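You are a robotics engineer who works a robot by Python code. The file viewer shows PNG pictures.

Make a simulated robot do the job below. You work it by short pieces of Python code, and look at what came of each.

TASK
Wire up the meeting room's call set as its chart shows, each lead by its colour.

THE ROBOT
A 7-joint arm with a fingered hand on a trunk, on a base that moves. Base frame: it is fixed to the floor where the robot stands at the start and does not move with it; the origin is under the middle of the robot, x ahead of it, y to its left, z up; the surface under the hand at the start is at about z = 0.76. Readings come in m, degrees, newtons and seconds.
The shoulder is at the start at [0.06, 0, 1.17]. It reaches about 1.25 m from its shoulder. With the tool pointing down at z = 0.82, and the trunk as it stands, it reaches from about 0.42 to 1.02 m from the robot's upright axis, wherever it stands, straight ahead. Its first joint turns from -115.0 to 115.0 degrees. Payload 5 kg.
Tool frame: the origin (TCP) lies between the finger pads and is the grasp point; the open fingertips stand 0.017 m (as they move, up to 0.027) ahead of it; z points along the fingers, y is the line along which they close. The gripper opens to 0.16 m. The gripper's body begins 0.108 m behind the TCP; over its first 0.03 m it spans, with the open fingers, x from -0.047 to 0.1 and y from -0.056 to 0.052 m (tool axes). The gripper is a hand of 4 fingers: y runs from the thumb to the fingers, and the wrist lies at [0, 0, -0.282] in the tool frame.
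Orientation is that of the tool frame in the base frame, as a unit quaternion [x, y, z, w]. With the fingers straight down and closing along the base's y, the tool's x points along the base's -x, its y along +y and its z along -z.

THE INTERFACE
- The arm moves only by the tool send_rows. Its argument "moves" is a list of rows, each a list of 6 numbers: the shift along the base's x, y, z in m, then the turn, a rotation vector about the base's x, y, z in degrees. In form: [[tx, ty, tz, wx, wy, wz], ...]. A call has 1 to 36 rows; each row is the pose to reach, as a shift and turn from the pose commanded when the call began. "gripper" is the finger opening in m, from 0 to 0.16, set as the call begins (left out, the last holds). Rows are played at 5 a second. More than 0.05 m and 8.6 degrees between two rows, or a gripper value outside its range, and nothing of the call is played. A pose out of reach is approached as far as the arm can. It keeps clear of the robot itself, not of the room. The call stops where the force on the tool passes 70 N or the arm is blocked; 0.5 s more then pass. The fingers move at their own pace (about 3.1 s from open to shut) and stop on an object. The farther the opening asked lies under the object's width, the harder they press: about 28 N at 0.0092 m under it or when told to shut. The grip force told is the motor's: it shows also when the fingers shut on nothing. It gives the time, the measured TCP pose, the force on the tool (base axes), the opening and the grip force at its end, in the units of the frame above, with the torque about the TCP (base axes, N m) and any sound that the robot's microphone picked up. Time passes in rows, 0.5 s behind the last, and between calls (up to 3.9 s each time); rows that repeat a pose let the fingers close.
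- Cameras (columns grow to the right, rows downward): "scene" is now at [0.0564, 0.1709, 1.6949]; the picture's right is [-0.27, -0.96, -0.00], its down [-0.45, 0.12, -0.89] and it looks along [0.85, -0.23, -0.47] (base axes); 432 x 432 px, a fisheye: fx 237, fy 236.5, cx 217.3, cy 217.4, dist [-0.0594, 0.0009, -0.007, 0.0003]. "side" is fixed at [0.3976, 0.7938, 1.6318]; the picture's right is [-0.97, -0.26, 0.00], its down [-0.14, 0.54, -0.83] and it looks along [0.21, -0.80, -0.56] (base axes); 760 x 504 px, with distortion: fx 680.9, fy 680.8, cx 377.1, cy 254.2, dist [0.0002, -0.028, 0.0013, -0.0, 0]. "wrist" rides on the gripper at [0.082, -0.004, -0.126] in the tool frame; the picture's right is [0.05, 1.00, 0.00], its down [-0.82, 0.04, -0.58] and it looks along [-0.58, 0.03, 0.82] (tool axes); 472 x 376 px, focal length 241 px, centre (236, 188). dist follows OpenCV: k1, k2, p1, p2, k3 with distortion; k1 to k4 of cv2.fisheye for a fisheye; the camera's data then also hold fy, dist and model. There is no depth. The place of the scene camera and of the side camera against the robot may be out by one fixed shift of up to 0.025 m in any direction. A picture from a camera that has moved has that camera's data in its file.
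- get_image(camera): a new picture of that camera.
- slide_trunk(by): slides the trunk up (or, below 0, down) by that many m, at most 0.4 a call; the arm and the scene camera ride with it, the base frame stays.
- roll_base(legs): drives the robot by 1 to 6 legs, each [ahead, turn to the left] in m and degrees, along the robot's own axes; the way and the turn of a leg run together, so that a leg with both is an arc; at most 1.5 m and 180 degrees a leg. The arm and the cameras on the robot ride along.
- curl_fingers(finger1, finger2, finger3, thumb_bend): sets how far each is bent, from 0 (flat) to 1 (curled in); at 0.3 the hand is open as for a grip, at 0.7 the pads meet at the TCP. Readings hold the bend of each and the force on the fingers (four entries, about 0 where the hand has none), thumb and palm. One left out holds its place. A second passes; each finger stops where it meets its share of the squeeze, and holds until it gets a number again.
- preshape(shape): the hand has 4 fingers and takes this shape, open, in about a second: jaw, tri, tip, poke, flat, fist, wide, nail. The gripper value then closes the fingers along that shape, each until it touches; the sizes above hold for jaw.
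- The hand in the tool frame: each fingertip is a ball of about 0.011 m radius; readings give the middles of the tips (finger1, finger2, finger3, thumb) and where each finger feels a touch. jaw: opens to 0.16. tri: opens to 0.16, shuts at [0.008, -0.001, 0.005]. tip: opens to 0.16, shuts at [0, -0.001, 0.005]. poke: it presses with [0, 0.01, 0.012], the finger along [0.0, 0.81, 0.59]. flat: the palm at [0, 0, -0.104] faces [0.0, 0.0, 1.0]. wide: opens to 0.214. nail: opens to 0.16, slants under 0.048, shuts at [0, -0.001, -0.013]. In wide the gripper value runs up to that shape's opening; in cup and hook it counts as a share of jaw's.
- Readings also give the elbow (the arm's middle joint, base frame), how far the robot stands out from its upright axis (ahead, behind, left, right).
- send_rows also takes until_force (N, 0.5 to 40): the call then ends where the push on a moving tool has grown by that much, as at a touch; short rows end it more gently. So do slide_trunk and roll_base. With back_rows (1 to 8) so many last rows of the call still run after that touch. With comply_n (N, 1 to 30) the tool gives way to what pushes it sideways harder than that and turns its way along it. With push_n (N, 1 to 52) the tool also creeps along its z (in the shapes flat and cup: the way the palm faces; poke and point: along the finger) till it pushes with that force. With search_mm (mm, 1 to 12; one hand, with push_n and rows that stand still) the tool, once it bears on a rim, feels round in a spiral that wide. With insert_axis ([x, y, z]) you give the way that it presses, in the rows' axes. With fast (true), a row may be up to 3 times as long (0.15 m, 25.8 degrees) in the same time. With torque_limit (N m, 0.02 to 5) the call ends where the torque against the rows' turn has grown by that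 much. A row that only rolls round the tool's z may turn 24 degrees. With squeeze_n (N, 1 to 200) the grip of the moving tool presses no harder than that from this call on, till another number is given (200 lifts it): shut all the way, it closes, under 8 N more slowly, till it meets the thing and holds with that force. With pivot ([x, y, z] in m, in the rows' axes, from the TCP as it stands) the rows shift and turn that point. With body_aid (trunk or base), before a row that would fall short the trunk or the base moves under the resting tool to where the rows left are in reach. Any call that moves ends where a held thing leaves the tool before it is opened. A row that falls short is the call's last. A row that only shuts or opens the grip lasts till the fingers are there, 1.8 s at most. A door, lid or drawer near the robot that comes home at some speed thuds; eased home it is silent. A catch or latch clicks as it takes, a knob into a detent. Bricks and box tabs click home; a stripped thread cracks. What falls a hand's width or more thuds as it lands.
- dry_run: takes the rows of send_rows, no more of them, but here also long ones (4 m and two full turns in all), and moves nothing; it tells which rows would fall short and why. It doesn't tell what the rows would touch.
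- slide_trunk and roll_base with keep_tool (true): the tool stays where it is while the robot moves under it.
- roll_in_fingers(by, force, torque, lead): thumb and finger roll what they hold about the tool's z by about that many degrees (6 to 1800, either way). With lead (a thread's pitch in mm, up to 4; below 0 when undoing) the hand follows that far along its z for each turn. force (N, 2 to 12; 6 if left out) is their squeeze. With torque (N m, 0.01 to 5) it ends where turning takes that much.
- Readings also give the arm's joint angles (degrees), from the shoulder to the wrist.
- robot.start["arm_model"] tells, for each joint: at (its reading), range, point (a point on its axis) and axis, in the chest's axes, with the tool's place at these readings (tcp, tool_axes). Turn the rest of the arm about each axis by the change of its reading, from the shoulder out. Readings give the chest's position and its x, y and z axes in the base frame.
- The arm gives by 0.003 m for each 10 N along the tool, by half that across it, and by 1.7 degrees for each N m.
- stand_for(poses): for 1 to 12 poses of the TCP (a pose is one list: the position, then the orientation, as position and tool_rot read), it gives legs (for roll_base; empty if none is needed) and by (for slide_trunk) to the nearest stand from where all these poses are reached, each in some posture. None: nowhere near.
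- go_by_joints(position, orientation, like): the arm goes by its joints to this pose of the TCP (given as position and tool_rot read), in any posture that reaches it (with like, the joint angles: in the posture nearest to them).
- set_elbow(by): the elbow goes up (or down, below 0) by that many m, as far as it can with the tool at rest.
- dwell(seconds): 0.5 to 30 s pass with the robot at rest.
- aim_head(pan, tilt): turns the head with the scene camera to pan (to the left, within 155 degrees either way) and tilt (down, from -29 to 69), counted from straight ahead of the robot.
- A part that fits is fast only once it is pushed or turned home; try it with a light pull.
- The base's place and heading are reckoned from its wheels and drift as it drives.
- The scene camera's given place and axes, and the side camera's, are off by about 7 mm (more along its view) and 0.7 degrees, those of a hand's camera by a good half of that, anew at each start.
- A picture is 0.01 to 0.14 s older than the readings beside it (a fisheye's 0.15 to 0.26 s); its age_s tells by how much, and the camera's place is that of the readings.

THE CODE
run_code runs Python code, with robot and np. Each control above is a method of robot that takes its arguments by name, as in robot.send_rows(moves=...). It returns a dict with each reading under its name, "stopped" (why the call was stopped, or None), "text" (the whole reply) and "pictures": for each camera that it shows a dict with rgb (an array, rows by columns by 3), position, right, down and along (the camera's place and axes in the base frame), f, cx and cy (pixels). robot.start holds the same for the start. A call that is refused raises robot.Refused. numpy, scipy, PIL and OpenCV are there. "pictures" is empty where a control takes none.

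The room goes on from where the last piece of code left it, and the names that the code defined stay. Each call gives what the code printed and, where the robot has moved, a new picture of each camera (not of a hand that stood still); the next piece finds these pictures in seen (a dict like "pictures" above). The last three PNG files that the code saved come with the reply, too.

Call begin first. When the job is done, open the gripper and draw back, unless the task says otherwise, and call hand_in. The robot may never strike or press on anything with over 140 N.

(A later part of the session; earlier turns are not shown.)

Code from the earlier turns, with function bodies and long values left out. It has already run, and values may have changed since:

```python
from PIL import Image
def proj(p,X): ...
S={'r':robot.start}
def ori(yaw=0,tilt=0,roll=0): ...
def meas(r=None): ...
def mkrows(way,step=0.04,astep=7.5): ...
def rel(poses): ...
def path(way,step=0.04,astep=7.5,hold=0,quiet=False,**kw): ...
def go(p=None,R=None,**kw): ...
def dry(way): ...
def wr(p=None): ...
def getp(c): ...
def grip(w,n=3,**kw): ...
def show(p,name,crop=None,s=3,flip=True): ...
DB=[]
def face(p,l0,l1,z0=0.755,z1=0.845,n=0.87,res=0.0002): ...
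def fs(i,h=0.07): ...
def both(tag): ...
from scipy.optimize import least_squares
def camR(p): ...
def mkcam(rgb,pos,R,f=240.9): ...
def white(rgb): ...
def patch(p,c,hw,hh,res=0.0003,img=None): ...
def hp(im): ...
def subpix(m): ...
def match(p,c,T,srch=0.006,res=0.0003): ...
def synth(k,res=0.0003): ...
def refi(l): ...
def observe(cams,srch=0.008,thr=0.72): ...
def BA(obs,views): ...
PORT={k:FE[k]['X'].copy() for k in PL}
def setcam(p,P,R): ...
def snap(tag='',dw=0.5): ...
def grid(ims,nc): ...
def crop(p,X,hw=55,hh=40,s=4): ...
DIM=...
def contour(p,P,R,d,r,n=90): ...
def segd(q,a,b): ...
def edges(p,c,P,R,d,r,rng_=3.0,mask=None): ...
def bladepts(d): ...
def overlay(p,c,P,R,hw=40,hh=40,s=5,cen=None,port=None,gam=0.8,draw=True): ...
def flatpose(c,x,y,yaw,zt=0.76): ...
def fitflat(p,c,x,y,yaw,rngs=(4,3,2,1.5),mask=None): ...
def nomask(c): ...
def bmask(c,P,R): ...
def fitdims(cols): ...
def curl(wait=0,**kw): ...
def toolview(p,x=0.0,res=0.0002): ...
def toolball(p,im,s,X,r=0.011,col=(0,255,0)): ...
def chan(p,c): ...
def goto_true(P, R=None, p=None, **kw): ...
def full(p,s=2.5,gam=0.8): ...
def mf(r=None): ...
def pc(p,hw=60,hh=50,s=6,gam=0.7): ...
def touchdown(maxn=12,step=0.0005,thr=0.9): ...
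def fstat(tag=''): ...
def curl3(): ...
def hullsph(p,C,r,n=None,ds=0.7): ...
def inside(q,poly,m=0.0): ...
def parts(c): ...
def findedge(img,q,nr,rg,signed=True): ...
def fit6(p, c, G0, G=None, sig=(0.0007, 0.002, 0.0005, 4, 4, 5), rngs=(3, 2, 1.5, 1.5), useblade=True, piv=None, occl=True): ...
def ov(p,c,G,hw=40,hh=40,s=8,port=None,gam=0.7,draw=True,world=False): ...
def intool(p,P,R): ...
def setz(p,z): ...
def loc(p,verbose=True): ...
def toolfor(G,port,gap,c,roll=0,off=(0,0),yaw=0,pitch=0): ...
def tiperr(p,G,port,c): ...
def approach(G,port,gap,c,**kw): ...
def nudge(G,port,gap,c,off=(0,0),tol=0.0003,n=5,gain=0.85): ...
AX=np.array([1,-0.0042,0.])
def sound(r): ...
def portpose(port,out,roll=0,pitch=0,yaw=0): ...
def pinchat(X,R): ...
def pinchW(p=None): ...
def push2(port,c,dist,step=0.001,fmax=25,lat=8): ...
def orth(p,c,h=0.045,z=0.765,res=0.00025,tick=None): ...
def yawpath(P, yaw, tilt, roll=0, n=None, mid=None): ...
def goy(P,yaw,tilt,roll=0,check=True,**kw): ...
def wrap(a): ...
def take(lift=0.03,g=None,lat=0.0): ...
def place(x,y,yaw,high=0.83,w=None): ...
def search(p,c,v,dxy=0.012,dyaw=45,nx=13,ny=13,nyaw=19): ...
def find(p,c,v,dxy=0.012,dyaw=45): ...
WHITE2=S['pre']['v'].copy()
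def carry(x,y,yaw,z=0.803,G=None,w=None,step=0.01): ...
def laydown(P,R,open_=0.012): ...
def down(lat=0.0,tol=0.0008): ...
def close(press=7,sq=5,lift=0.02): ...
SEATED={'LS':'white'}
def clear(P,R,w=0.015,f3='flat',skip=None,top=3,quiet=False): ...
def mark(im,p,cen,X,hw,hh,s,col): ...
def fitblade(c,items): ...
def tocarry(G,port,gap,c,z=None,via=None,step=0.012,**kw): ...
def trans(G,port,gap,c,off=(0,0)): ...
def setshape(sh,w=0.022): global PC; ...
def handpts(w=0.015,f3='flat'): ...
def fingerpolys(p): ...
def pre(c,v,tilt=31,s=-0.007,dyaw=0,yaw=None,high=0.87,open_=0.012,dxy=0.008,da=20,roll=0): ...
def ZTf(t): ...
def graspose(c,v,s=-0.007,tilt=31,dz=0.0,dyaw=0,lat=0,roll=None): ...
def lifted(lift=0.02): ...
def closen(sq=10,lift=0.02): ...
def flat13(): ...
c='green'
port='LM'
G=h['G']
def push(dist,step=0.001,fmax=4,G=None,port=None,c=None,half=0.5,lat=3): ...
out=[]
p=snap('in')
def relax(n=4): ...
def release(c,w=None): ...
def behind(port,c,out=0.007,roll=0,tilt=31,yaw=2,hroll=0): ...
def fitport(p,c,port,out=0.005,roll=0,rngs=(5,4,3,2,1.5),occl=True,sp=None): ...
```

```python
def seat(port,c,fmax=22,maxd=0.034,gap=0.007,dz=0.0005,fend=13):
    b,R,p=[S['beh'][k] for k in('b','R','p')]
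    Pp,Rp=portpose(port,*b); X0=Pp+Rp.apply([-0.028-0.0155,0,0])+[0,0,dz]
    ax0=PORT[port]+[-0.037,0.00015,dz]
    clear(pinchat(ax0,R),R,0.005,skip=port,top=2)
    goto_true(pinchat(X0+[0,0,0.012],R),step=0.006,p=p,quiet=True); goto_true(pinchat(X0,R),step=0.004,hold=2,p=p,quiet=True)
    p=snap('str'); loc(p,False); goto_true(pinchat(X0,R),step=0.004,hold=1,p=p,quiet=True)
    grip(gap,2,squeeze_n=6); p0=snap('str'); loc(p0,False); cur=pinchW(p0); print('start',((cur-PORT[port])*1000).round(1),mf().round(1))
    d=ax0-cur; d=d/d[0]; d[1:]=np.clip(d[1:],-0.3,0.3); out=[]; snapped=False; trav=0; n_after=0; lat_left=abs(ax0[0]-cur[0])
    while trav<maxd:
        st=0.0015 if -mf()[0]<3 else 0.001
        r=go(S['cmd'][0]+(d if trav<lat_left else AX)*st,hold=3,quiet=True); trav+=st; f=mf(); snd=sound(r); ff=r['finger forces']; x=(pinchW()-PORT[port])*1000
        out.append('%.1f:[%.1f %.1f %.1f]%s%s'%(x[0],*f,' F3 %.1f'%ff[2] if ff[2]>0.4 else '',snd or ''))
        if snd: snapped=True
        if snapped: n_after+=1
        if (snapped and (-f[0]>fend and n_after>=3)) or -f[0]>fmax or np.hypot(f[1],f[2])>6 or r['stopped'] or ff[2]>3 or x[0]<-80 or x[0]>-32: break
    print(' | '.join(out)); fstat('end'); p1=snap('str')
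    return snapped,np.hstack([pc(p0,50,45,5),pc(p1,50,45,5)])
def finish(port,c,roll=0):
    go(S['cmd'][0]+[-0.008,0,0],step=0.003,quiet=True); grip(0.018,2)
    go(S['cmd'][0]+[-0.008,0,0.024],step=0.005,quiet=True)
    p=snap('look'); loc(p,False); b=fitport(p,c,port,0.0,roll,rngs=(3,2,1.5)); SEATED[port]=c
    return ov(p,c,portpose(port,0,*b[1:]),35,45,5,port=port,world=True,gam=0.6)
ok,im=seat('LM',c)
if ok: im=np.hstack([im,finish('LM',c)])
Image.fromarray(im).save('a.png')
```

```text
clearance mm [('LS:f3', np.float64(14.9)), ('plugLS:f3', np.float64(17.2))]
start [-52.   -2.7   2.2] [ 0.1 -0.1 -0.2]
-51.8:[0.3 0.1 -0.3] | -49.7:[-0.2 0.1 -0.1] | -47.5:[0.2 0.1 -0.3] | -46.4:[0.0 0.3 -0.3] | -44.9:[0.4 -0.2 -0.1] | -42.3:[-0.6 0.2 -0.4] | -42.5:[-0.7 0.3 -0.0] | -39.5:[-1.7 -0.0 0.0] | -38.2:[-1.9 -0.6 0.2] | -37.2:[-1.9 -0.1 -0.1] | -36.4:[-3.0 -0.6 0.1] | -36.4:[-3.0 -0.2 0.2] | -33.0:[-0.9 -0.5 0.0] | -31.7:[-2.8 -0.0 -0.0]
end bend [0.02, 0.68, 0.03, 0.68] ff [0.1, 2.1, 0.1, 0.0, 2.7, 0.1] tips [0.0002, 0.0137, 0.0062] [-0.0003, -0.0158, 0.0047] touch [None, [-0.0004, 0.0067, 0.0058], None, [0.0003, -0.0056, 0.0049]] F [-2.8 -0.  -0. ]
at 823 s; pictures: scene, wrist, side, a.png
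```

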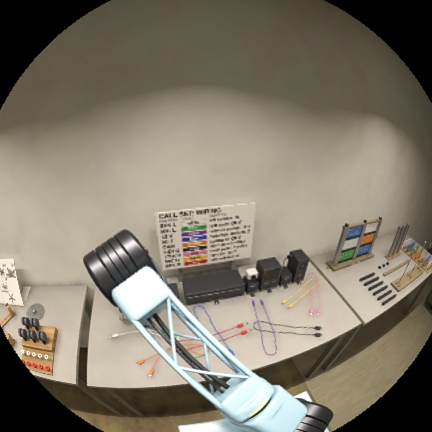

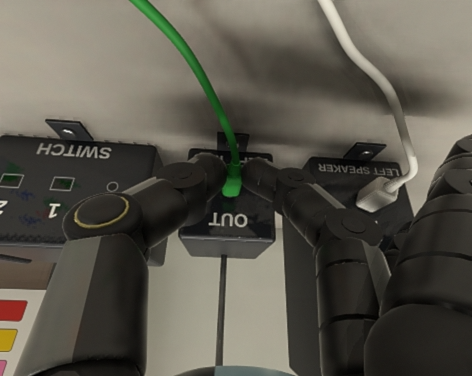

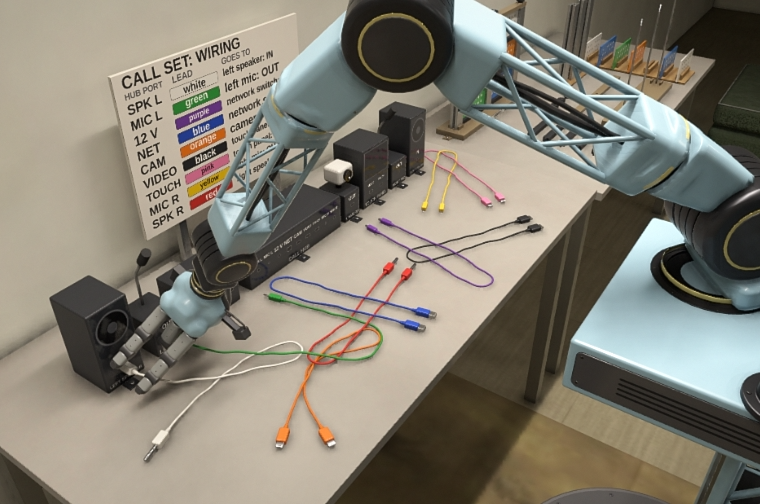

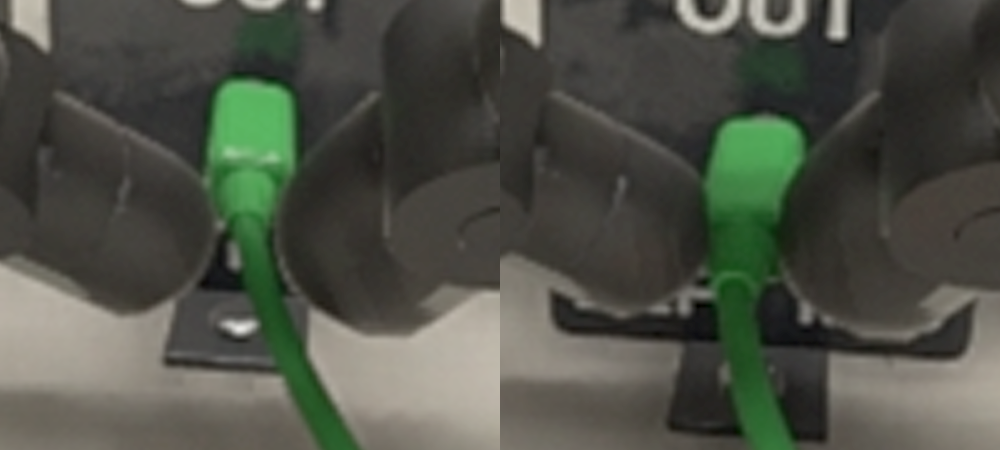

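```python
grip(0.018,2); go(S['cmd'][0]+[-0.008,0,0.018],step=0.005,quiet=True)
im0=behind('LM',c,0.006,yaw=3)
def seat(port,c,fmax=22,maxd=0.03,gap=0.003,dz=0.0005,fend=13,s0=0.013,sq=8):
    b,R,p=[S['beh'][k] for k in('b','R','p')]
    Pp,Rp=portpose(port,*b); X0=Pp+Rp.apply([-0.028-s0,0,0])+[0,0,dz]
    ax0=PORT[port]+[-0.036,0.00015,dz]
    clear(pinchat(ax0,R),R,0.005,skip=port,top=2)
    goto_true(pinchat(X0+[0,0,0.012],R),step=0.006,p=p,quiet=True); goto_true(pinchat(X0,R),step=0.004,hold=2,p=p,quiet=True)
    p=snap('str'); loc(p,False); goto_true(pinchat(X0,R),step=0.004,hold=1,p=p,quiet=True)
    grip(gap,2,squeeze_n=sq); fstat('on relief')
    if max(S['r']['bend'][0],S['r']['bend'][2])>0.08: flat13()
    p0=snap('str'); loc(p0,False); cur=pinchW(p0); print('start',((cur-PORT[port])*1000).round(1),mf().round(1))
    d=ax0-cur; d=d/d[0]; d[1:]=np.clip(d[1:],-0.3,0.3); out=[]; snapped=False; trav=0; n_after=0; lat_left=abs(ax0[0]-cur[0])
    while trav<maxd:
        st=0.0015 if -mf()[0]<3 else 0.001
        r=go(S['cmd'][0]+(d if trav<lat_left else AX)*st,hold=3,quiet=True); trav+=st; f=mf(); snd=sound(r); ff=r['finger forces']; x=(pinchW()-PORT[port])*1000
        out.append('%.1f:[%.1f %.1f %.1f]%s%s'%(x[0],*f,' F3 %.1f'%ff[2] if ff[2]>0.4 else '',snd or ''))
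        if snd: snapped=True
        if snapped: n_after+=1
        if (snapped and (-f[0]>fend and n_after>=2)) or -f[0]>fmax or np.hypot(f[1],f[2])>6 or r['stopped'] or ff[2]>3 or x[0]>-31: break
    print(' | '.join(out)); fstat('end'); p1=snap('str')
    return snapped,np.hstack([pc(p0,50,45,5),pc(p1,50,45,5)])
ok,im=seat('LM',c,fend=10)
if ok: im=np.hstack([im,finish('LM',c)])
Image.fromarray(im).save('a.png')
```

```text
loc 9 shift [-0.02  0.79 -0.15] res 0.07 ['L_LM', 'SW12', 'L_SW1', 'L_SW2', 'N0_-1', 'N1_-1', 'N1_1', 'N2_-1', 'N2_1']
fitport LM out mm 7.9 roll -2.7 pitch -0.1 yaw 1.1 res 0.03 60
clearance mm [('LS:f3', np.float64(16.1)), ('plugLS:f3', np.float64(17.3))]
on relief bend [0.17, 0.7, 0.14, 0.7] ff [0.0, 2.3, 0.1, 0.0, 1.7, 0.0] tips [0.0006, 0.011, 0.0069] [-0.0006, -0.0138, 0.0049] touch [None, [-0.0022, 0.0016, 0.0101], None, [-0.0017, -0.0034, 0.0087]] F [-0.6  0.1  0.2]
flat bend [0.0, 0.7, 0.01, 0.7] ff [0.0, 2.3, 0.1, 0.1, 1.8, 0.0] tips [0.0006, 0.011, 0.0069] [-0.0008, -0.0125, 0.0051] touch [None, [-0.0017, 0.0027, 0.0086], None, [-0.002, -0.003, 0.0078]] F [-1.6 -0.1 -0.1]
start [-48.5  -0.9   0.3] [-1.1 -0.4  0. ]
-47.4:[-5.3 -0.2 0.0] | -47.4:[-5.9 -0.6 -0.1] | -46.5:[-7.1 0.2 0.2] | -45.9:[-8.4 -0.1 -0.2] | -46.3:[-9.4 -0.0 -0.1] | -46.8:[-11.2 -0.3 0.0] | -44.3:[-12.2 -0.3 0.0] | -42.7:[-9.3 0.1 0.2]['heard: snap'] | -40.5:[-9.4 -0.4 0.4] | -40.9:[-10.5 -0.4 0.4]
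end bend [0.0, 0.7, 0.01, 0.7] ff [0.1, 3.8, 0.0, 0.1, 3.1, 0.1] tips [0.0006, 0.011, 0.0069] [-0.0002, -0.0133, 0.0039] touch [None, [-0.0008, 0.0024, 0.0082], None, [-0.0007, -0.0029, 0.0074]] F [-10.5  -0.4   0.4]
fitport LM out mm 0.8 roll -2.5 pitch 0.2 yaw 0.7 res 0.04 59
at 848 s; pictures: scene, wrist, side, a.png
```

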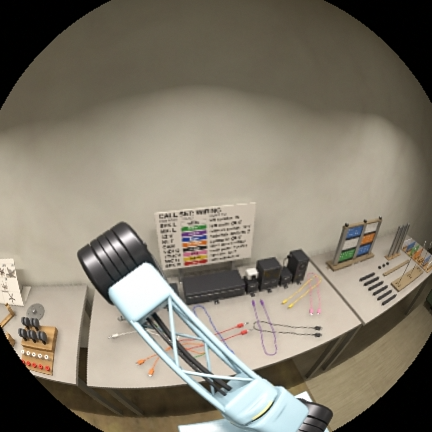

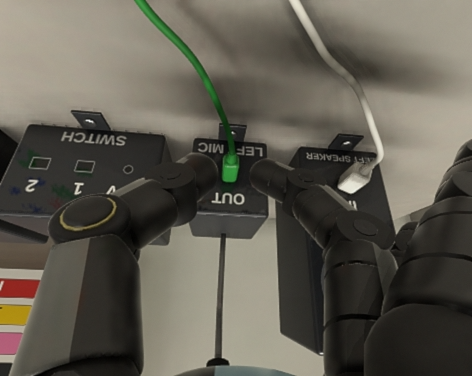

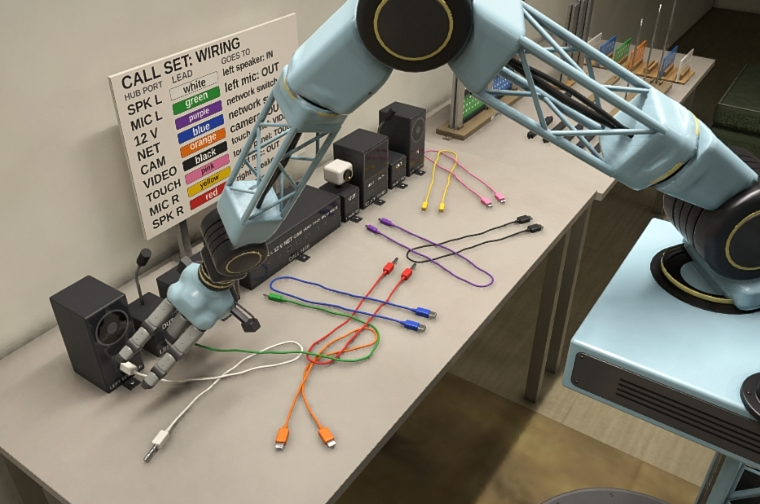

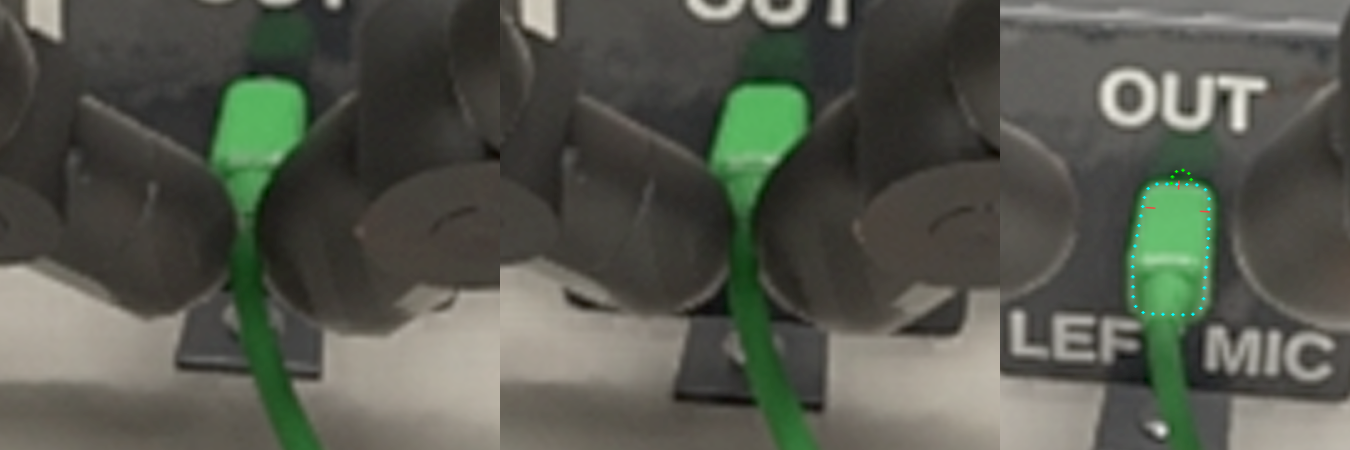

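```python
def seat(port,c,fmax=24,maxd=0.03,gap=0.003,dz=0.0005,fend=16,s0=0.014,sq=8,snapped=False):
    b,R,p=[S['beh'][k] for k in('b','R','p')]
    Pp,Rp=portpose(port,*b); X0=Pp+Rp.apply([-0.028-s0,0,0])+[0,0,dz]
    ax0=PORT[port]+[-0.039,0.00015,dz]
    clear(pinchat(ax0,R),R,0.003,skip=port,top=2)
    goto_true(pinchat(X0+[0,0,0.012],R),step=0.006,p=p,quiet=True); goto_true(pinchat(X0,R),step=0.004,hold=2,p=p,quiet=True)
    p=snap('str'); loc(p,False); goto_true(pinchat(X0,R),step=0.004,hold=1,p=p,quiet=True)
    grip(gap,2,squeeze_n=sq); fstat('on relief')
    if max(S['r']['bend'][0],S['r']['bend'][2])>0.08: flat13()
    p0=snap('str'); loc(p0,False); cur=pinchW(p0); print('start',((cur-PORT[port])*1000).round(1),mf().round(1))
    d=ax0-cur; lat_left=max(d[0],0.004); d=np.r_[1,np.clip(d[1:]/lat_left,-0.3,0.3)]; out=[]; trav=0; n_after=0
    while trav<maxd:
        st=0.0015 if -mf()[0]<3 else 0.001
        r=go(S['cmd'][0]+(d if trav<lat_left else AX)*st,hold=3,quiet=True); trav+=st; f=mf(); snd=sound(r); ff=r['finger forces']; x=(pinchW()-PORT[port])*1000
        out.append('%.1f:[%.1f %.1f %.1f]%s%s'%(x[0],*f,' F3 %.1f'%ff[2] if ff[2]>0.4 else '',snd or ''))
        if snd: snapped=True
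        if snapped: n_after+=1
        if (snapped and (-f[0]>fend and n_after>=2)) or -f[0]>fmax or np.hypot(f[1],f[2])>6 or r['stopped'] or ff[2]>3 or x[0]>-32: break
    print(' | '.join(out)); fstat('end'); p1=snap('str')
    return snapped,np.hstack([pc(p0,50,45,5),pc(p1,50,45,5)])
behind('LM',c,0.0,yaw=3)
ok,im=seat('LM',c,snapped=True)
im=np.hstack([im,finish('LM',c)])
Image.fromarray(im).save('a.png')
```

```text
loc 9 shift [0.24 0.24 0.93] res 0.07 ['L_LM', 'SW12', 'L_SW1', 'N0_-1', 'N0_1', 'N1_-1', 'N1_1', 'N2_-1', 'N2_1']
fitport LM out mm 0.7 roll -3.8 pitch 0.1 yaw 0.8 res 0.04 59
clearance mm [('plugLS:f3', np.float64(17.4)), ('LS:f3', np.float64(19.1))]
on relief bend [0.09, 0.7, 0.09, 0.7] ff [0.1, 1.1, 0.1, 0.0, 1.0, 0.1] tips [0.0004, 0.0115, 0.0069] [0.0002, -0.0144, 0.005] touch [None, [-0.0036, 0.002, 0.0086], None, [-0.0039, -0.0034, 0.0094]] F [-0.5  0.   0.2]
flat bend [0.01, 0.7, 0.02, 0.7] ff [0.0, 1.1, 0.0, 0.0, 1.0, 0.1] tips [0.0004, 0.0115, 0.0069] [0.0002, -0.0144, 0.005] touch [None, [-0.0043, 0.0031, 0.0084], None, [-0.0037, -0.0031, 0.0089]] F [-1.1  0.5  0.7]
start [-43.5  -0.5  -0.2] [-1.  -0.7  0.9]
-43.1:[-2.8 0.0 0.4] | -42.8:[-6.4 -0.8 0.4] | -43.4:[-8.1 -0.9 0.1] | -43.1:[-9.8 -0.7 0.4] | -43.0:[-9.9 -0.3 -0.1] | -40.7:[-12.2 -1.3 0.6] | -40.3:[-13.9 -0.8 -0.3] | -42.0:[-15.3 -1.2 0.7] | -41.5:[-16.9 -0.8 -0.3]
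end bend [0.0, 0.69, 0.0, 0.7] ff [0.0, 3.9, 0.0, 0.0, 3.7, 0.1] tips [0.0004, 0.0115, 0.0069] [0.0003, -0.0129, 0.0049] touch [None, [-0.0023, 0.003, 0.0069], None, [-0.0021, -0.0031, 0.0064]] F [-16.9  -0.8  -0.3]
fitport LM out mm -0.2 roll -5.9 pitch -0.3 yaw -0.7 res 0.12 58
at 868 s; pictures: scene, wrist, side, a.png
```

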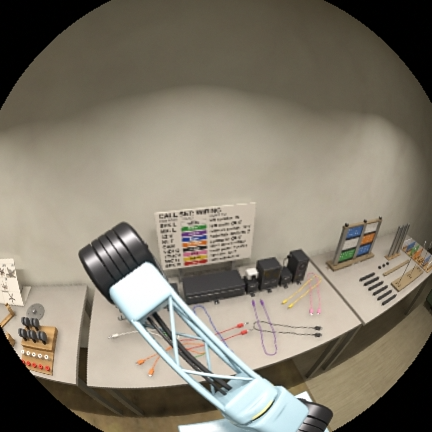

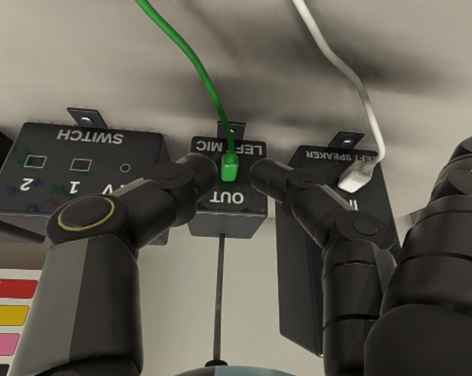

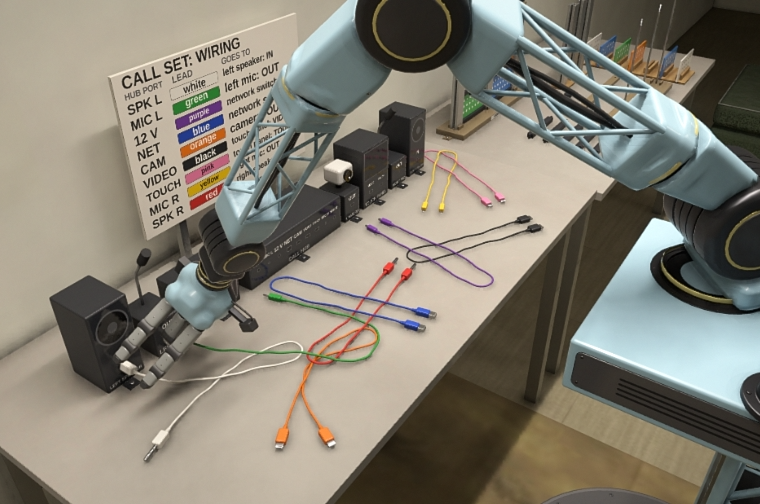

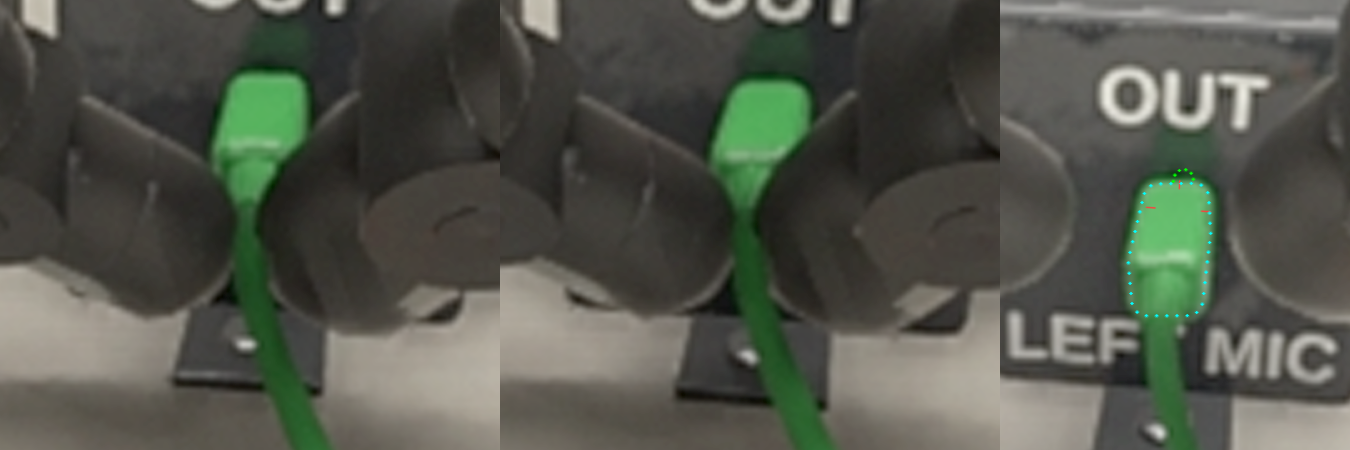

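```python
def top(x,y,h=0.16,res=0.0004,z=0.88,w=0.10,yaw=0):
    if S['cmd'][0][2]<0.86: go(S['cmd'][0]+[-0.02 if S['cmd'][0][0]>0.76 else 0,0,0.86-S['cmd'][0][2]],step=0.015,quiet=True)
    S['roll']=0; goy((min(x,0.77),y,z),yaw,0,quiet=True,gripper=w); p=snap('top')
    if x>0.7: loc(p,False)
    return p,orth(p,(x+0.02,y),h,res=res)
p,im=top(0.74,0.09,w=0.14); Image.fromarray(im).save('a.png')
v,e,n=find(p,'green',[0.8185,0.10,9],0.012,30); print(v,e,n)
```

```text
[ 0.8205  0.1    13.1217] 0.16458472153296544 80
at 872 s; pictures: scene, wrist, side, a.png
```

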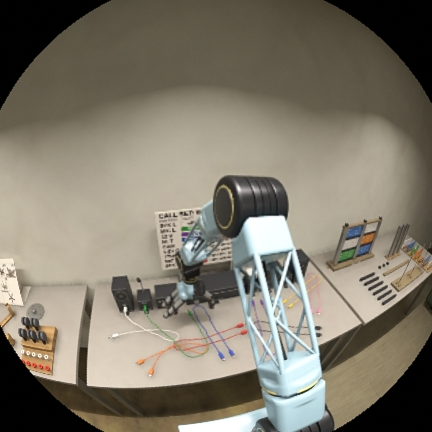

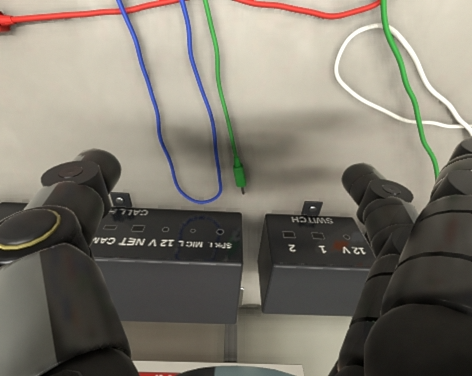

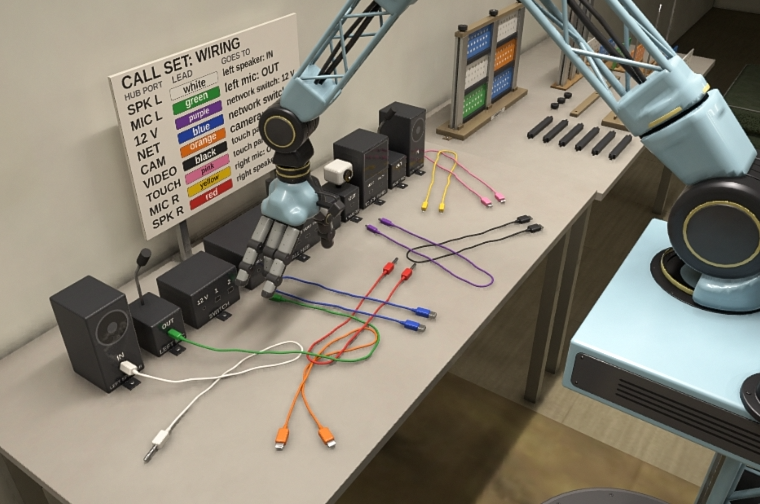

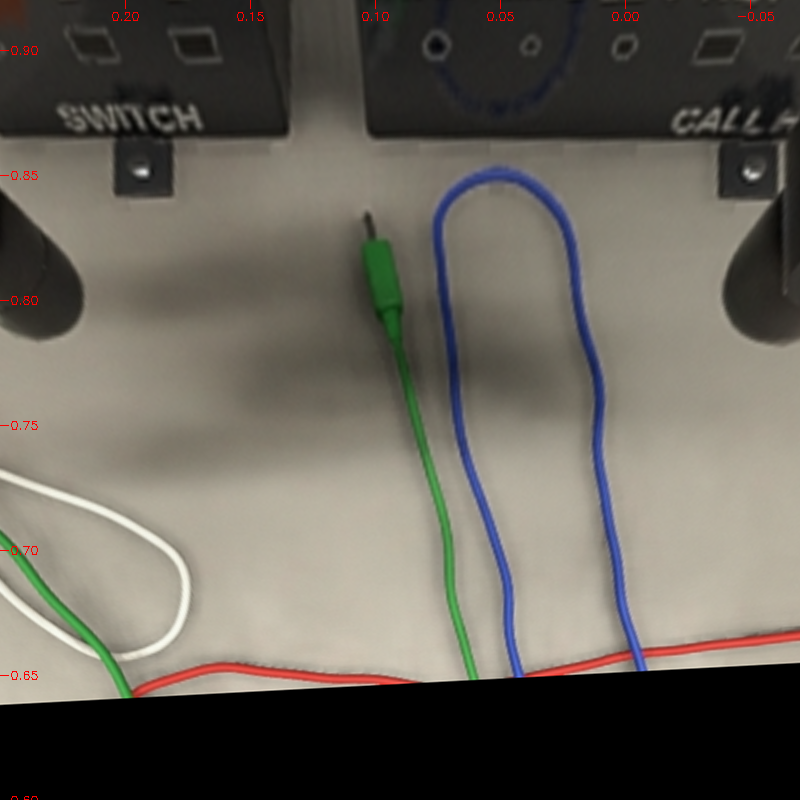

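```python
def sweep(a,b,yaw=None,w=0.06):
    # thumb nail goes from a to b over the table; thumb leads unless yaw is given
    a=np.array(a,float); b=np.array(b,float); d=b-a
    if yaw is None: yaw=wrap(np.degrees(np.arctan2(d[1],d[0]))+90)
    if S['shape']!='tip': setshape('tip',w)
    S['roll']=0; R=ori(yaw,0,3); off=R.apply([0,-w/2-0.016,0.0195])
    P=np.r_[a,0.76]-off; Q=np.r_[b,0.76]-off
    if min(clear(P,R,w,quiet=True),clear(Q,R,w,quiet=True))<3: raise Exception('no room')
    goy(np.r_[P[:2],max(S['cmd'][0][2],0.84)],yaw,0,3,quiet=True,gripper=w); go(P+[0,0,0.012],R,step=0.015,hold=1,quiet=True)
    p=snap('sw'); goto_true(P+[0,0,0.003],step=0.004,hold=2,quiet=True); touchdown(12,0.0007); go(S['cmd'][0]+[0,0,0.0009],quiet=True)
    go(S['cmd'][0]+np.r_[d,0],step=0.005,hold=1); go(S['cmd'][0]+[0,0,0.05],step=0.012,quiet=True)
sweep((0.765,0.0745),(0.768,0.030),yaw=0)
setshape('nail',0.022)
im=pre('green',[0.8205,0.10,13],tilt=10,s=-0.003,dyaw=0,yaw=13,open_=0.011,high=0.83,roll=3.5)
Image.fromarray(im).save('a.png')
```

```text
touchdown 5 [0.7649 0.12   0.7799] [-0.22 -0.54  1.2 ] [0.0, 0.0, 0.0, 0.0, 2.1, 0.1] [None, None, None, [0.0029, -0.0476, 0.0182]]
 t 885.3 stop None p [0.7661 0.0749 0.7791] ytr [-0.1  0.1  2.8] F [0.3 0.5 4.3] M [-0.09  0.01 -0.02] w 0.0605 gf 0.0
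pre [ 0.8212  0.1016 12.1073] 0.25 79 w 0.0224
clearance mm [('HUB:th', np.float64(41.6)), ('SW:f3', np.float64(49.6))]
at 894 s; pictures: scene, wrist, side, a.png
```

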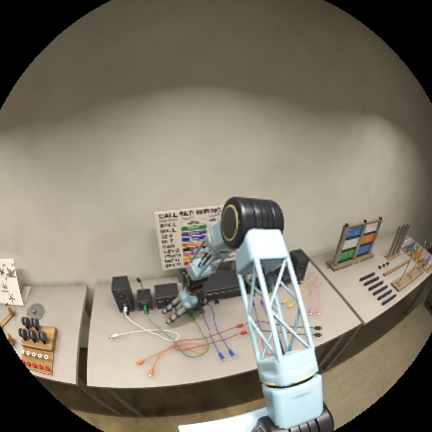

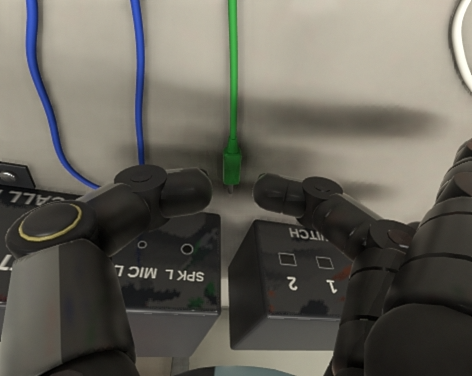

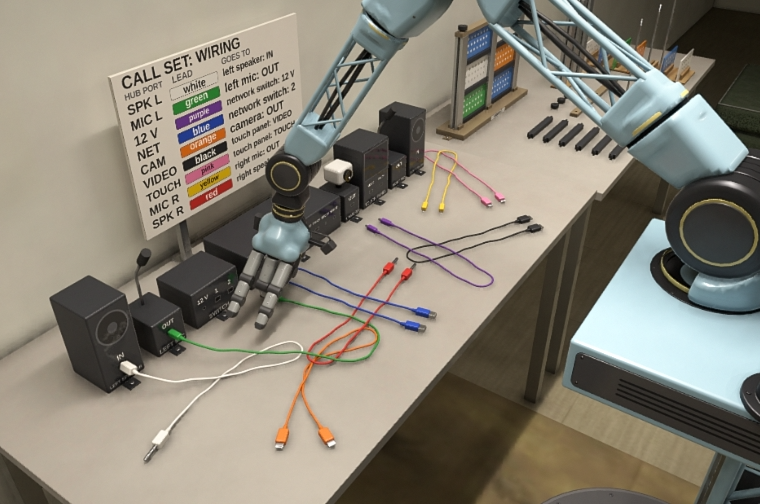

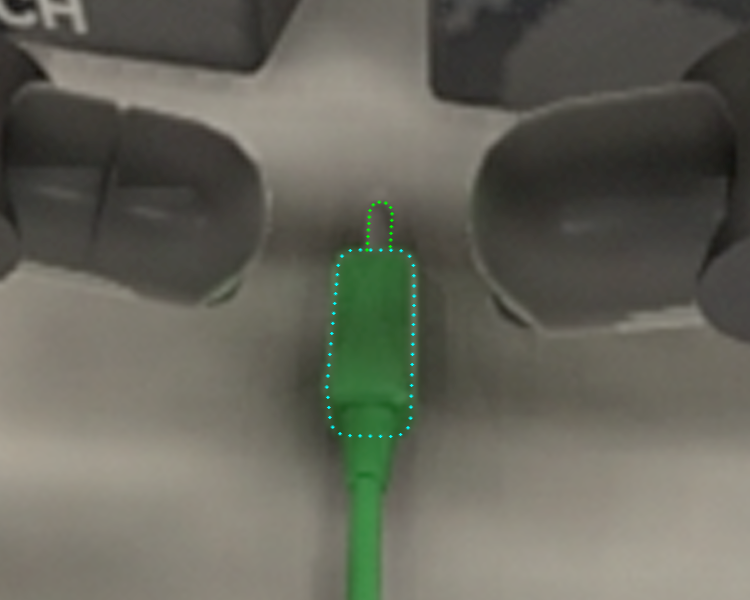

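```python
def takeit(sq=10,lat=0.0):
    down(lat=lat); go(S['cmd'][0]+[0,0,0.0003],quiet=True); im=closen(sq)
    if S['hold']['held']: flat13()
    return im
def best(G,port,c,depth,opts,w):
    for o in opts:
        print(o,end=' '); clear(*toolfor(G,port,-depth,c,yaw=o[0],pitch=o[1],roll=o[2]),w,skip=port,top=2)
def align(port,c,gap=0.002):
    h=S['hold']; G=h['G']; p=DB[-1]
    pA=trans(G,port,0.016,c); pB=trans(G,port,0.005,c); pC=nudge(G,port,gap,c,n=3)
    if S['r']['finger forces'][1]<0.8: print('NOT HELD')
    return grid([ov(x,c,G,22,32,8,port=port,draw=d,gam=0.55) for x,d in((p,1),(pA,1),(pC,1),(pC,0))],4)
im=takeit(); Image.fromarray(im).save('a.png')
h=S['hold']; G=h['G']; port='H2'
best(G,port,c,0.008,[(0,0,15),(0,0,20),(0,0,25)],0.008)
go(S['cmd'][0]+[-0.03,0,0.01],step=0.008,quiet=True)
p=tocarry(G,port,0.07,c,z=0.80,roll=22)
Image.fromarray(align(port,c)).save('b.png')
```

```text
touchdown 5 [0.7996 0.0963 0.7608] [-0.5  -0.33  1.63] [0.0, 0.0, 0.0, 0.0, 1.7, 0.0] [None, None, None, [0.0088, -0.021, -0.002]]
down [ 0.8204  0.1004 11.7616] 0.26 73 s -3.0 lat -0.4 h 7.4
closed bend [0.14, 0.74, 0.21, 0.58] ff [3.6, 7.8, 0.0, 0.0, 7.7, 0.1] tips [0.0, 0.0132, -0.013] [0.0006, -0.0185, -0.0143] touch [[0.0313, 0.1114, 0.0046], [0.0003, 0.0052, -0.0127], None, [-0.0001, -0.0072, -0.0126]] F [-0.8  1.6  2.9]
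lift bend [0.22, 0.74, 0.27, 0.58] ff [0.0, 7.8, 0.1, 0.0, 7.8, 0.0] tips [0.0, 0.0132, -0.013] [0.0006, -0.0185, -0.0143] touch [None, [0.0003, 0.0049, -0.0131], None, [-0.0003, -0.007, -0.0131]] F [-0.7 -0.6  0. ]
fit6 d(mm) [-0.23 -0.99  0.41] rot(r,p,y) [ 1.1 -0.5  0.7] res 0.16 n 50 25
balls from rear centre (mm) [ 3.3 13.8  7.5] [  3.  -17.9   7.6] hand vs plug ytr [-0.1  9.5  2.2]
flat bend [0.01, 0.74, 0.01, 0.58] ff [0.0, 7.8, 0.0, 0.0, 7.8, 0.1] tips [0.0, 0.0132, -0.013] [0.0006, -0.0185, -0.0143] touch [None, [-0.0008, 0.005, -0.0126], None, [0.0, -0.0066, -0.0129]] F [-0.3  0.1 -0.4]
(0, 0, 15) clearance mm [('SW:f3', np.float64(-6.5)), ('HUB:th', np.float64(16.4))]
(0, 0, 20) clearance mm [('SW:f3', np.float64(3.4)), ('HUB:th', np.float64(16.4))]
(0, 0, 25) clearance mm [('SW:f3', np.float64(12.9)), ('HUB:th', np.float64(16.4))]
carried bend [0.01, 0.74, 0.01, 0.58] ff [0.0, 7.9, 0.0, 0.0, 8.0, 0.0] tips [0.0, 0.0132, -0.013] [0.0006, -0.0185, -0.0143] touch [None, [-0.0004, 0.0054, -0.0117], None, [0.0001, -0.007, -0.0126]] F [ 0.4  0.3 -0.8]
loc 6 shift [-0.2   0.58 -1.35] res 0.04 ['H1', 'L_H1', 'L_H2', 'H3', 'L_H3', 'L_H4']
fit6 d(mm) [ 0.85 -1.19 -0.07] rot(r,p,y) [0.5 0.3 1.5] res 0.24 n 48 24
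tip-port mm [-70.06   0.53  -4.18] ypr [ 0.9 -0.3 21.4]
tip-port mm [-16.37  -0.84   0.46] ypr [ 0.9 -0.3 21.4]
tip-port mm [-4.53  0.22  0.27] ypr [ 0.9 -0.4 21.4]
tip-port mm [-2.12  0.56  0.67] ypr [ 0.9 -0.3 21.3]
tip-port mm [-2.19 -0.34  0.27] ypr [ 0.9 -0.3 21.3]
tip-port mm [-2.09 -0.38  0.03] ypr [ 0.9 -0.3 21.3]
at 924 s; pictures: scene, wrist, side, a.png, b.png
```

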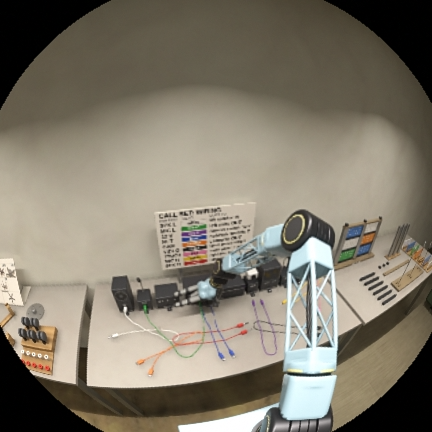

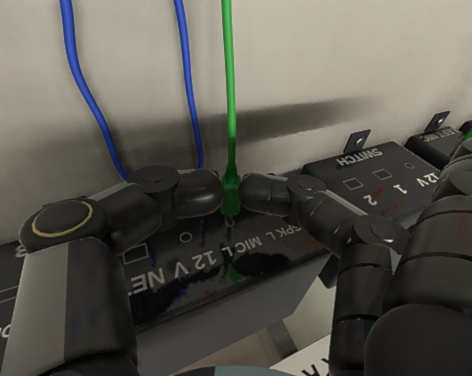

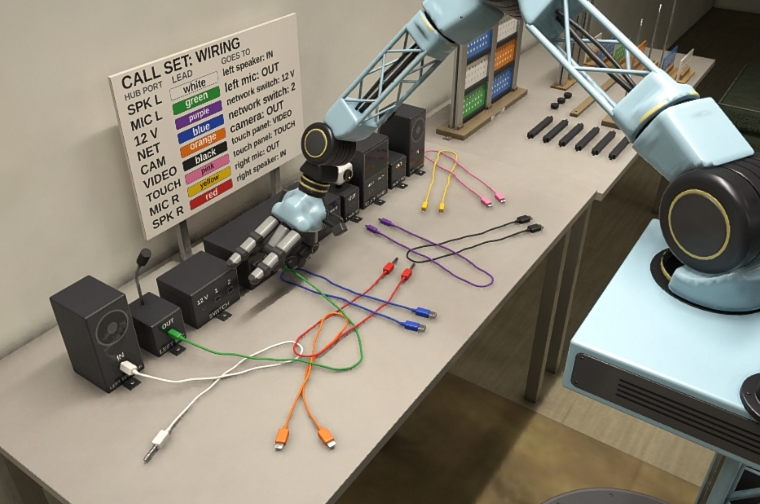

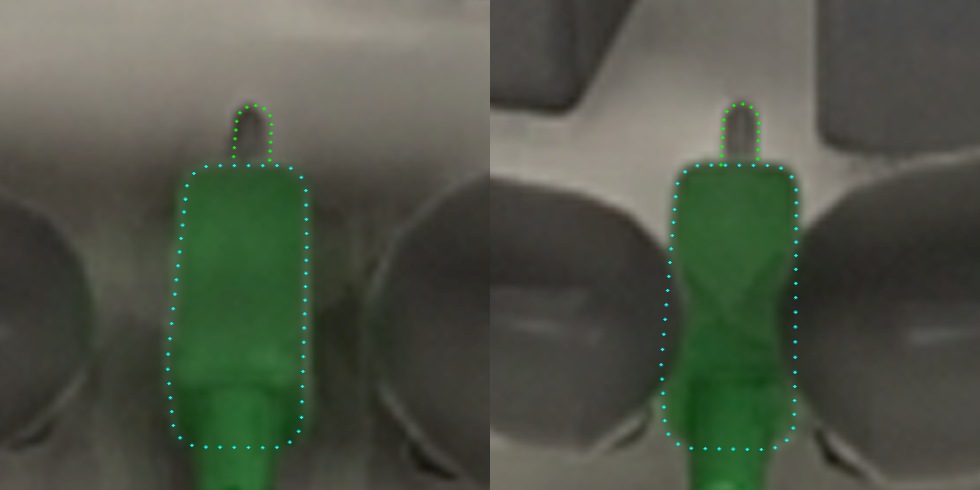

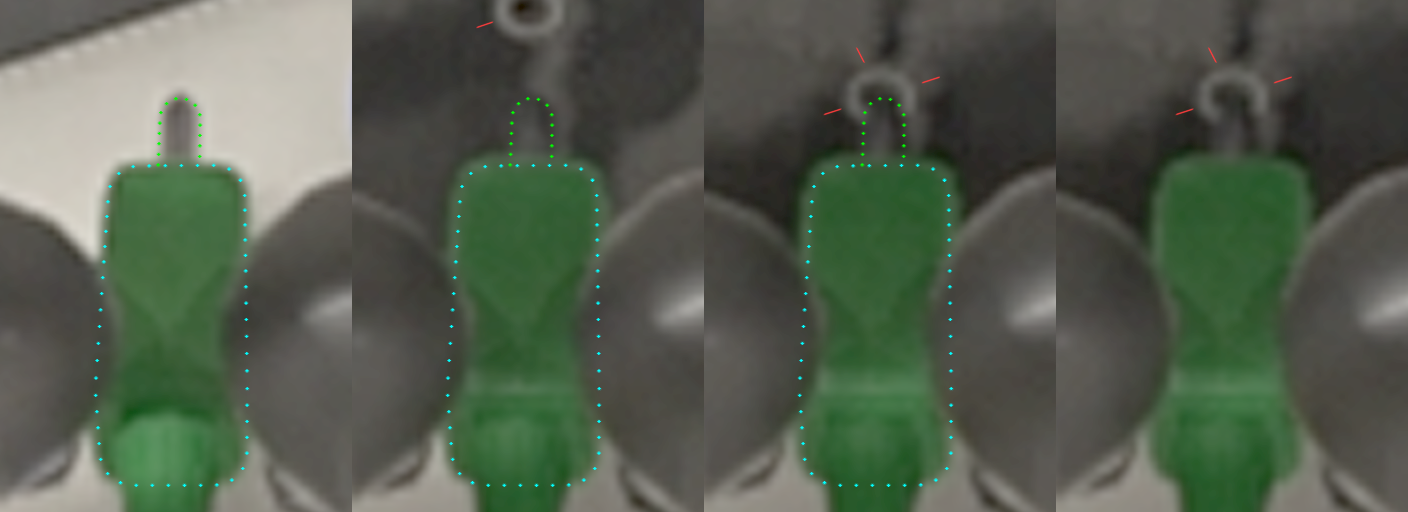

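```python
def pulltest(n=8,thr=1.0):
    out=[]; ok=False
    for k in range(n):
        go(S['cmd'][0]-AX*0.0007,hold=3,quiet=True); f=mf(); out.append(round(f[0],1))
        if f[0]>thr: ok=True; break
    print('pull',out); return ok
def stage1(port,c,dist=0.012,fmax=7,lat=3):
    G=S['hold']['G']; push(dist,0.001,fmax,G,port,c,lat=lat)
    p=snap('in'); loc(p,False); e=tiperr(p,G,port,c); fstat()
    return e,np.hstack([ov(p,c,G,22,32,8,port=port,draw=d,gam=0.55) for d in(1,0)])
e,im=stage1(port,c,0.013,7.5); Image.fromarray(im).save('a.png')
if e[0]>0.004 and pulltest():
    release(c); Image.fromarray(behind(port,c,0.007,roll=21,yaw=2)).save('b.png')
```

```text
-1.0:[-0.0 -0.2 -0.0] f2 7.8 th 7.8 | 1.1:[-0.3 0.3 0.1] f2 7.8 th 7.8 | 1.0:[-0.2 0.3 0.3] f2 7.8 th 7.8 | 1.8:[0.2 -0.4 0.1] f2 7.8 th 7.7 | 3.3:[-0.2 0.0 -0.4] f2 7.9 th 7.6 | 3.3:[-0.2 0.4 0.0] f2 8.0 th 7.5 | 3.3:[-1.3 0.2 0.0] f2 8.1 th 7.7 | 4.5:[-2.3 -0.0 0.0] f2 8.0 th 8.0 | 4.9:[-2.9 -0.2 0.3] f2 8.1 th 8.0 | 6.2:[-4.3 -0.3 0.5] f2 8.3 th 8.2 | 7.8:[-3.0 -0.6 0.2] f2 8.3 th 8.0 | 7.7:[-3.2 -0.4 0.2] f2 8.3 th 8.2 | 7.8:[-3.8 0.0 0.2] f2 8.3 th 8.1
tip-port mm [ 8.44  0.22 -0.64] ypr [ 0.9 -0.2 21.3]
 bend [0.01, 0.74, 0.01, 0.58] ff [0.0, 8.3, 0.0, 0.1, 8.1, 0.1] tips [0.0005, 0.012, -0.0133] [0.0, -0.0166, -0.0158] touch [None, [-0.0004, 0.0044, -0.0134], None, [-0.0006, -0.0069, -0.0131]] F [-3.3 -0.4  0.6]
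pull [np.float64(-3.8), np.float64(-1.6), np.float64(-1.9), np.float64(1.1)]
open bend [0.02, 0.71, 0.02, 0.56] ff [0.0, 0.0, 0.0, 0.0, 0.1, 0.0] tips [0.0003, 0.0204, -0.0119] [0.0004, -0.0216, -0.0141] touch None F [-0.3 -0.   0.1]
loc 11 shift [-0.01  0.32 -0.85] res 0.05 ['SW12', 'L_SW1', 'L_H2', 'H5', 'H6', 'H7', 'L_H7', 'N2_-1', 'N2_1', 'N3_-1', 'N3_1']
fitport H2 out mm 7.7 roll 23.7 pitch -1.2 yaw 0.3 res 0.06 56
at 955 s; pictures: scene, wrist, side, a.png, b.png
```

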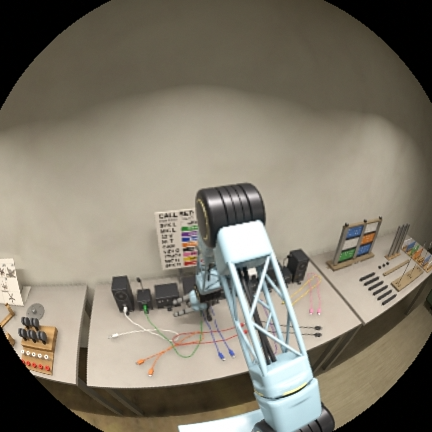

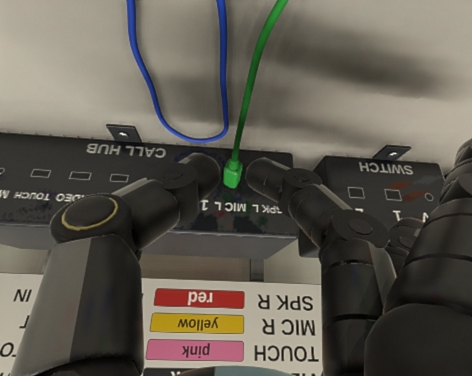

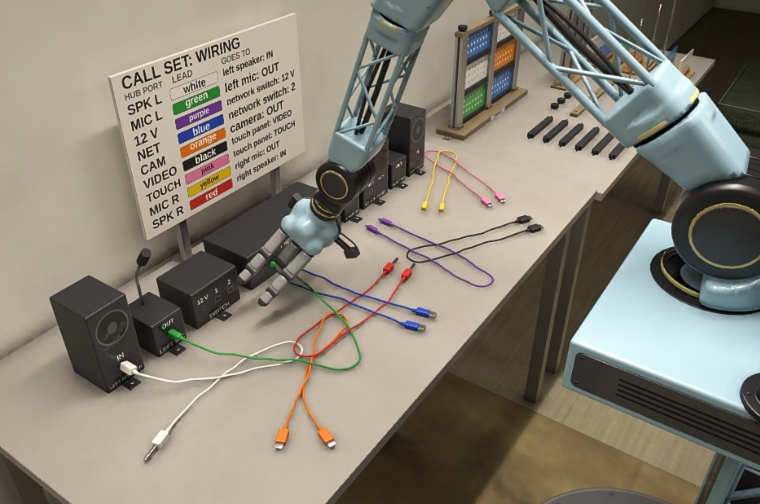

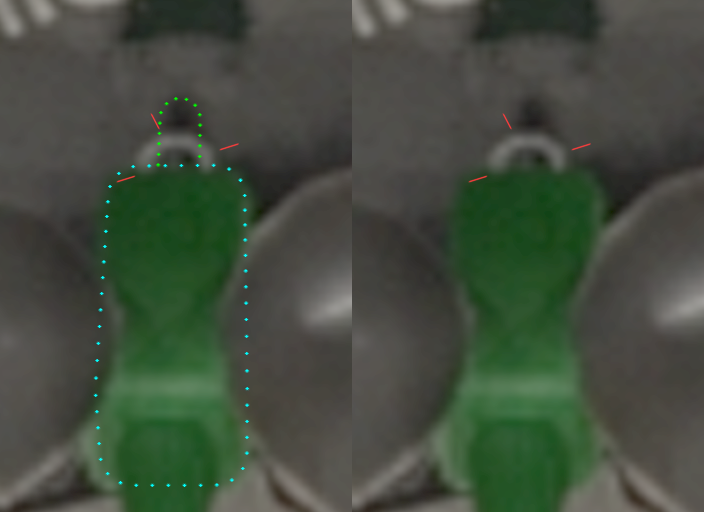

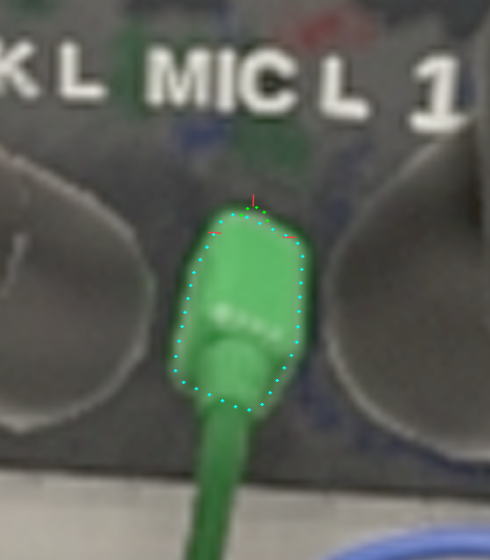

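```python
ok,im=seat(port,c)
if ok:
    im=np.hstack([im,finish(port,c,roll=22)])
    p,im2=top(0.68,0.45,w=0.14); Image.fromarray(im2).save('b.png')
    v,e,n=find(p,'white',WHITE2,0.015,40); print(v,e,n)
Image.fromarray(im).save('a.png')
```

```text
clearance mm [('SW:f3', np.float64(17.1)), ('HUB:th', np.float64(26.1))]
on relief bend [0.05, 0.7, 0.07, 0.7] ff [0.0, 1.1, 0.1, 0.0, 0.9, 0.0] tips [0.0003, 0.0095, 0.0066] [0.0004, -0.0128, 0.0058] touch [None, [-0.0029, 0.0022, 0.011], None, [-0.0031, -0.0044, 0.0115]] F [-0.6 -0.  -0.2]
start [-50.5  -0.1   2.2] [-2.1  0.3  0.3]
-50.2:[-5.3 0.2 0.6] | -50.0:[-6.3 0.1 0.4] | -50.0:[-6.6 -0.1 0.3] | -49.7:[-8.8 0.2 0.4] | -48.2:[-10.5 0.3 0.3] | -47.6:[-12.9 0.4 0.2] | -49.1:[-13.6 0.2 -0.1] | -49.0:[-13.6 0.2 0.2] | -47.4:[-15.9 0.7 0.4] | -47.2:[-17.8 -0.4 1.4] | -47.2:[-17.7 0.0 1.2] | -46.9:[-18.6 -0.0 1.5] | -45.6:[-20.5 -0.2 1.4] | -45.1:[-21.9 0.2 1.5] | -46.3:[-22.8 0.4 1.3] | -45.8:[-24.6 -0.2 2.4]
end bend [0.27, 0.7, 0.27, 0.7] ff [0.0, 6.5, 0.0, 0.0, 6.1, 0.0] tips [0.0002, 0.01, 0.0063] [0.0001, -0.013, 0.0048] touch [None, [0.0003, 0.0021, 0.0089], None, [0.0001, -0.003, 0.0076]] F [-24.6  -0.2   2.4]
at 976 s; pictures: scene, wrist, side, a.png
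```

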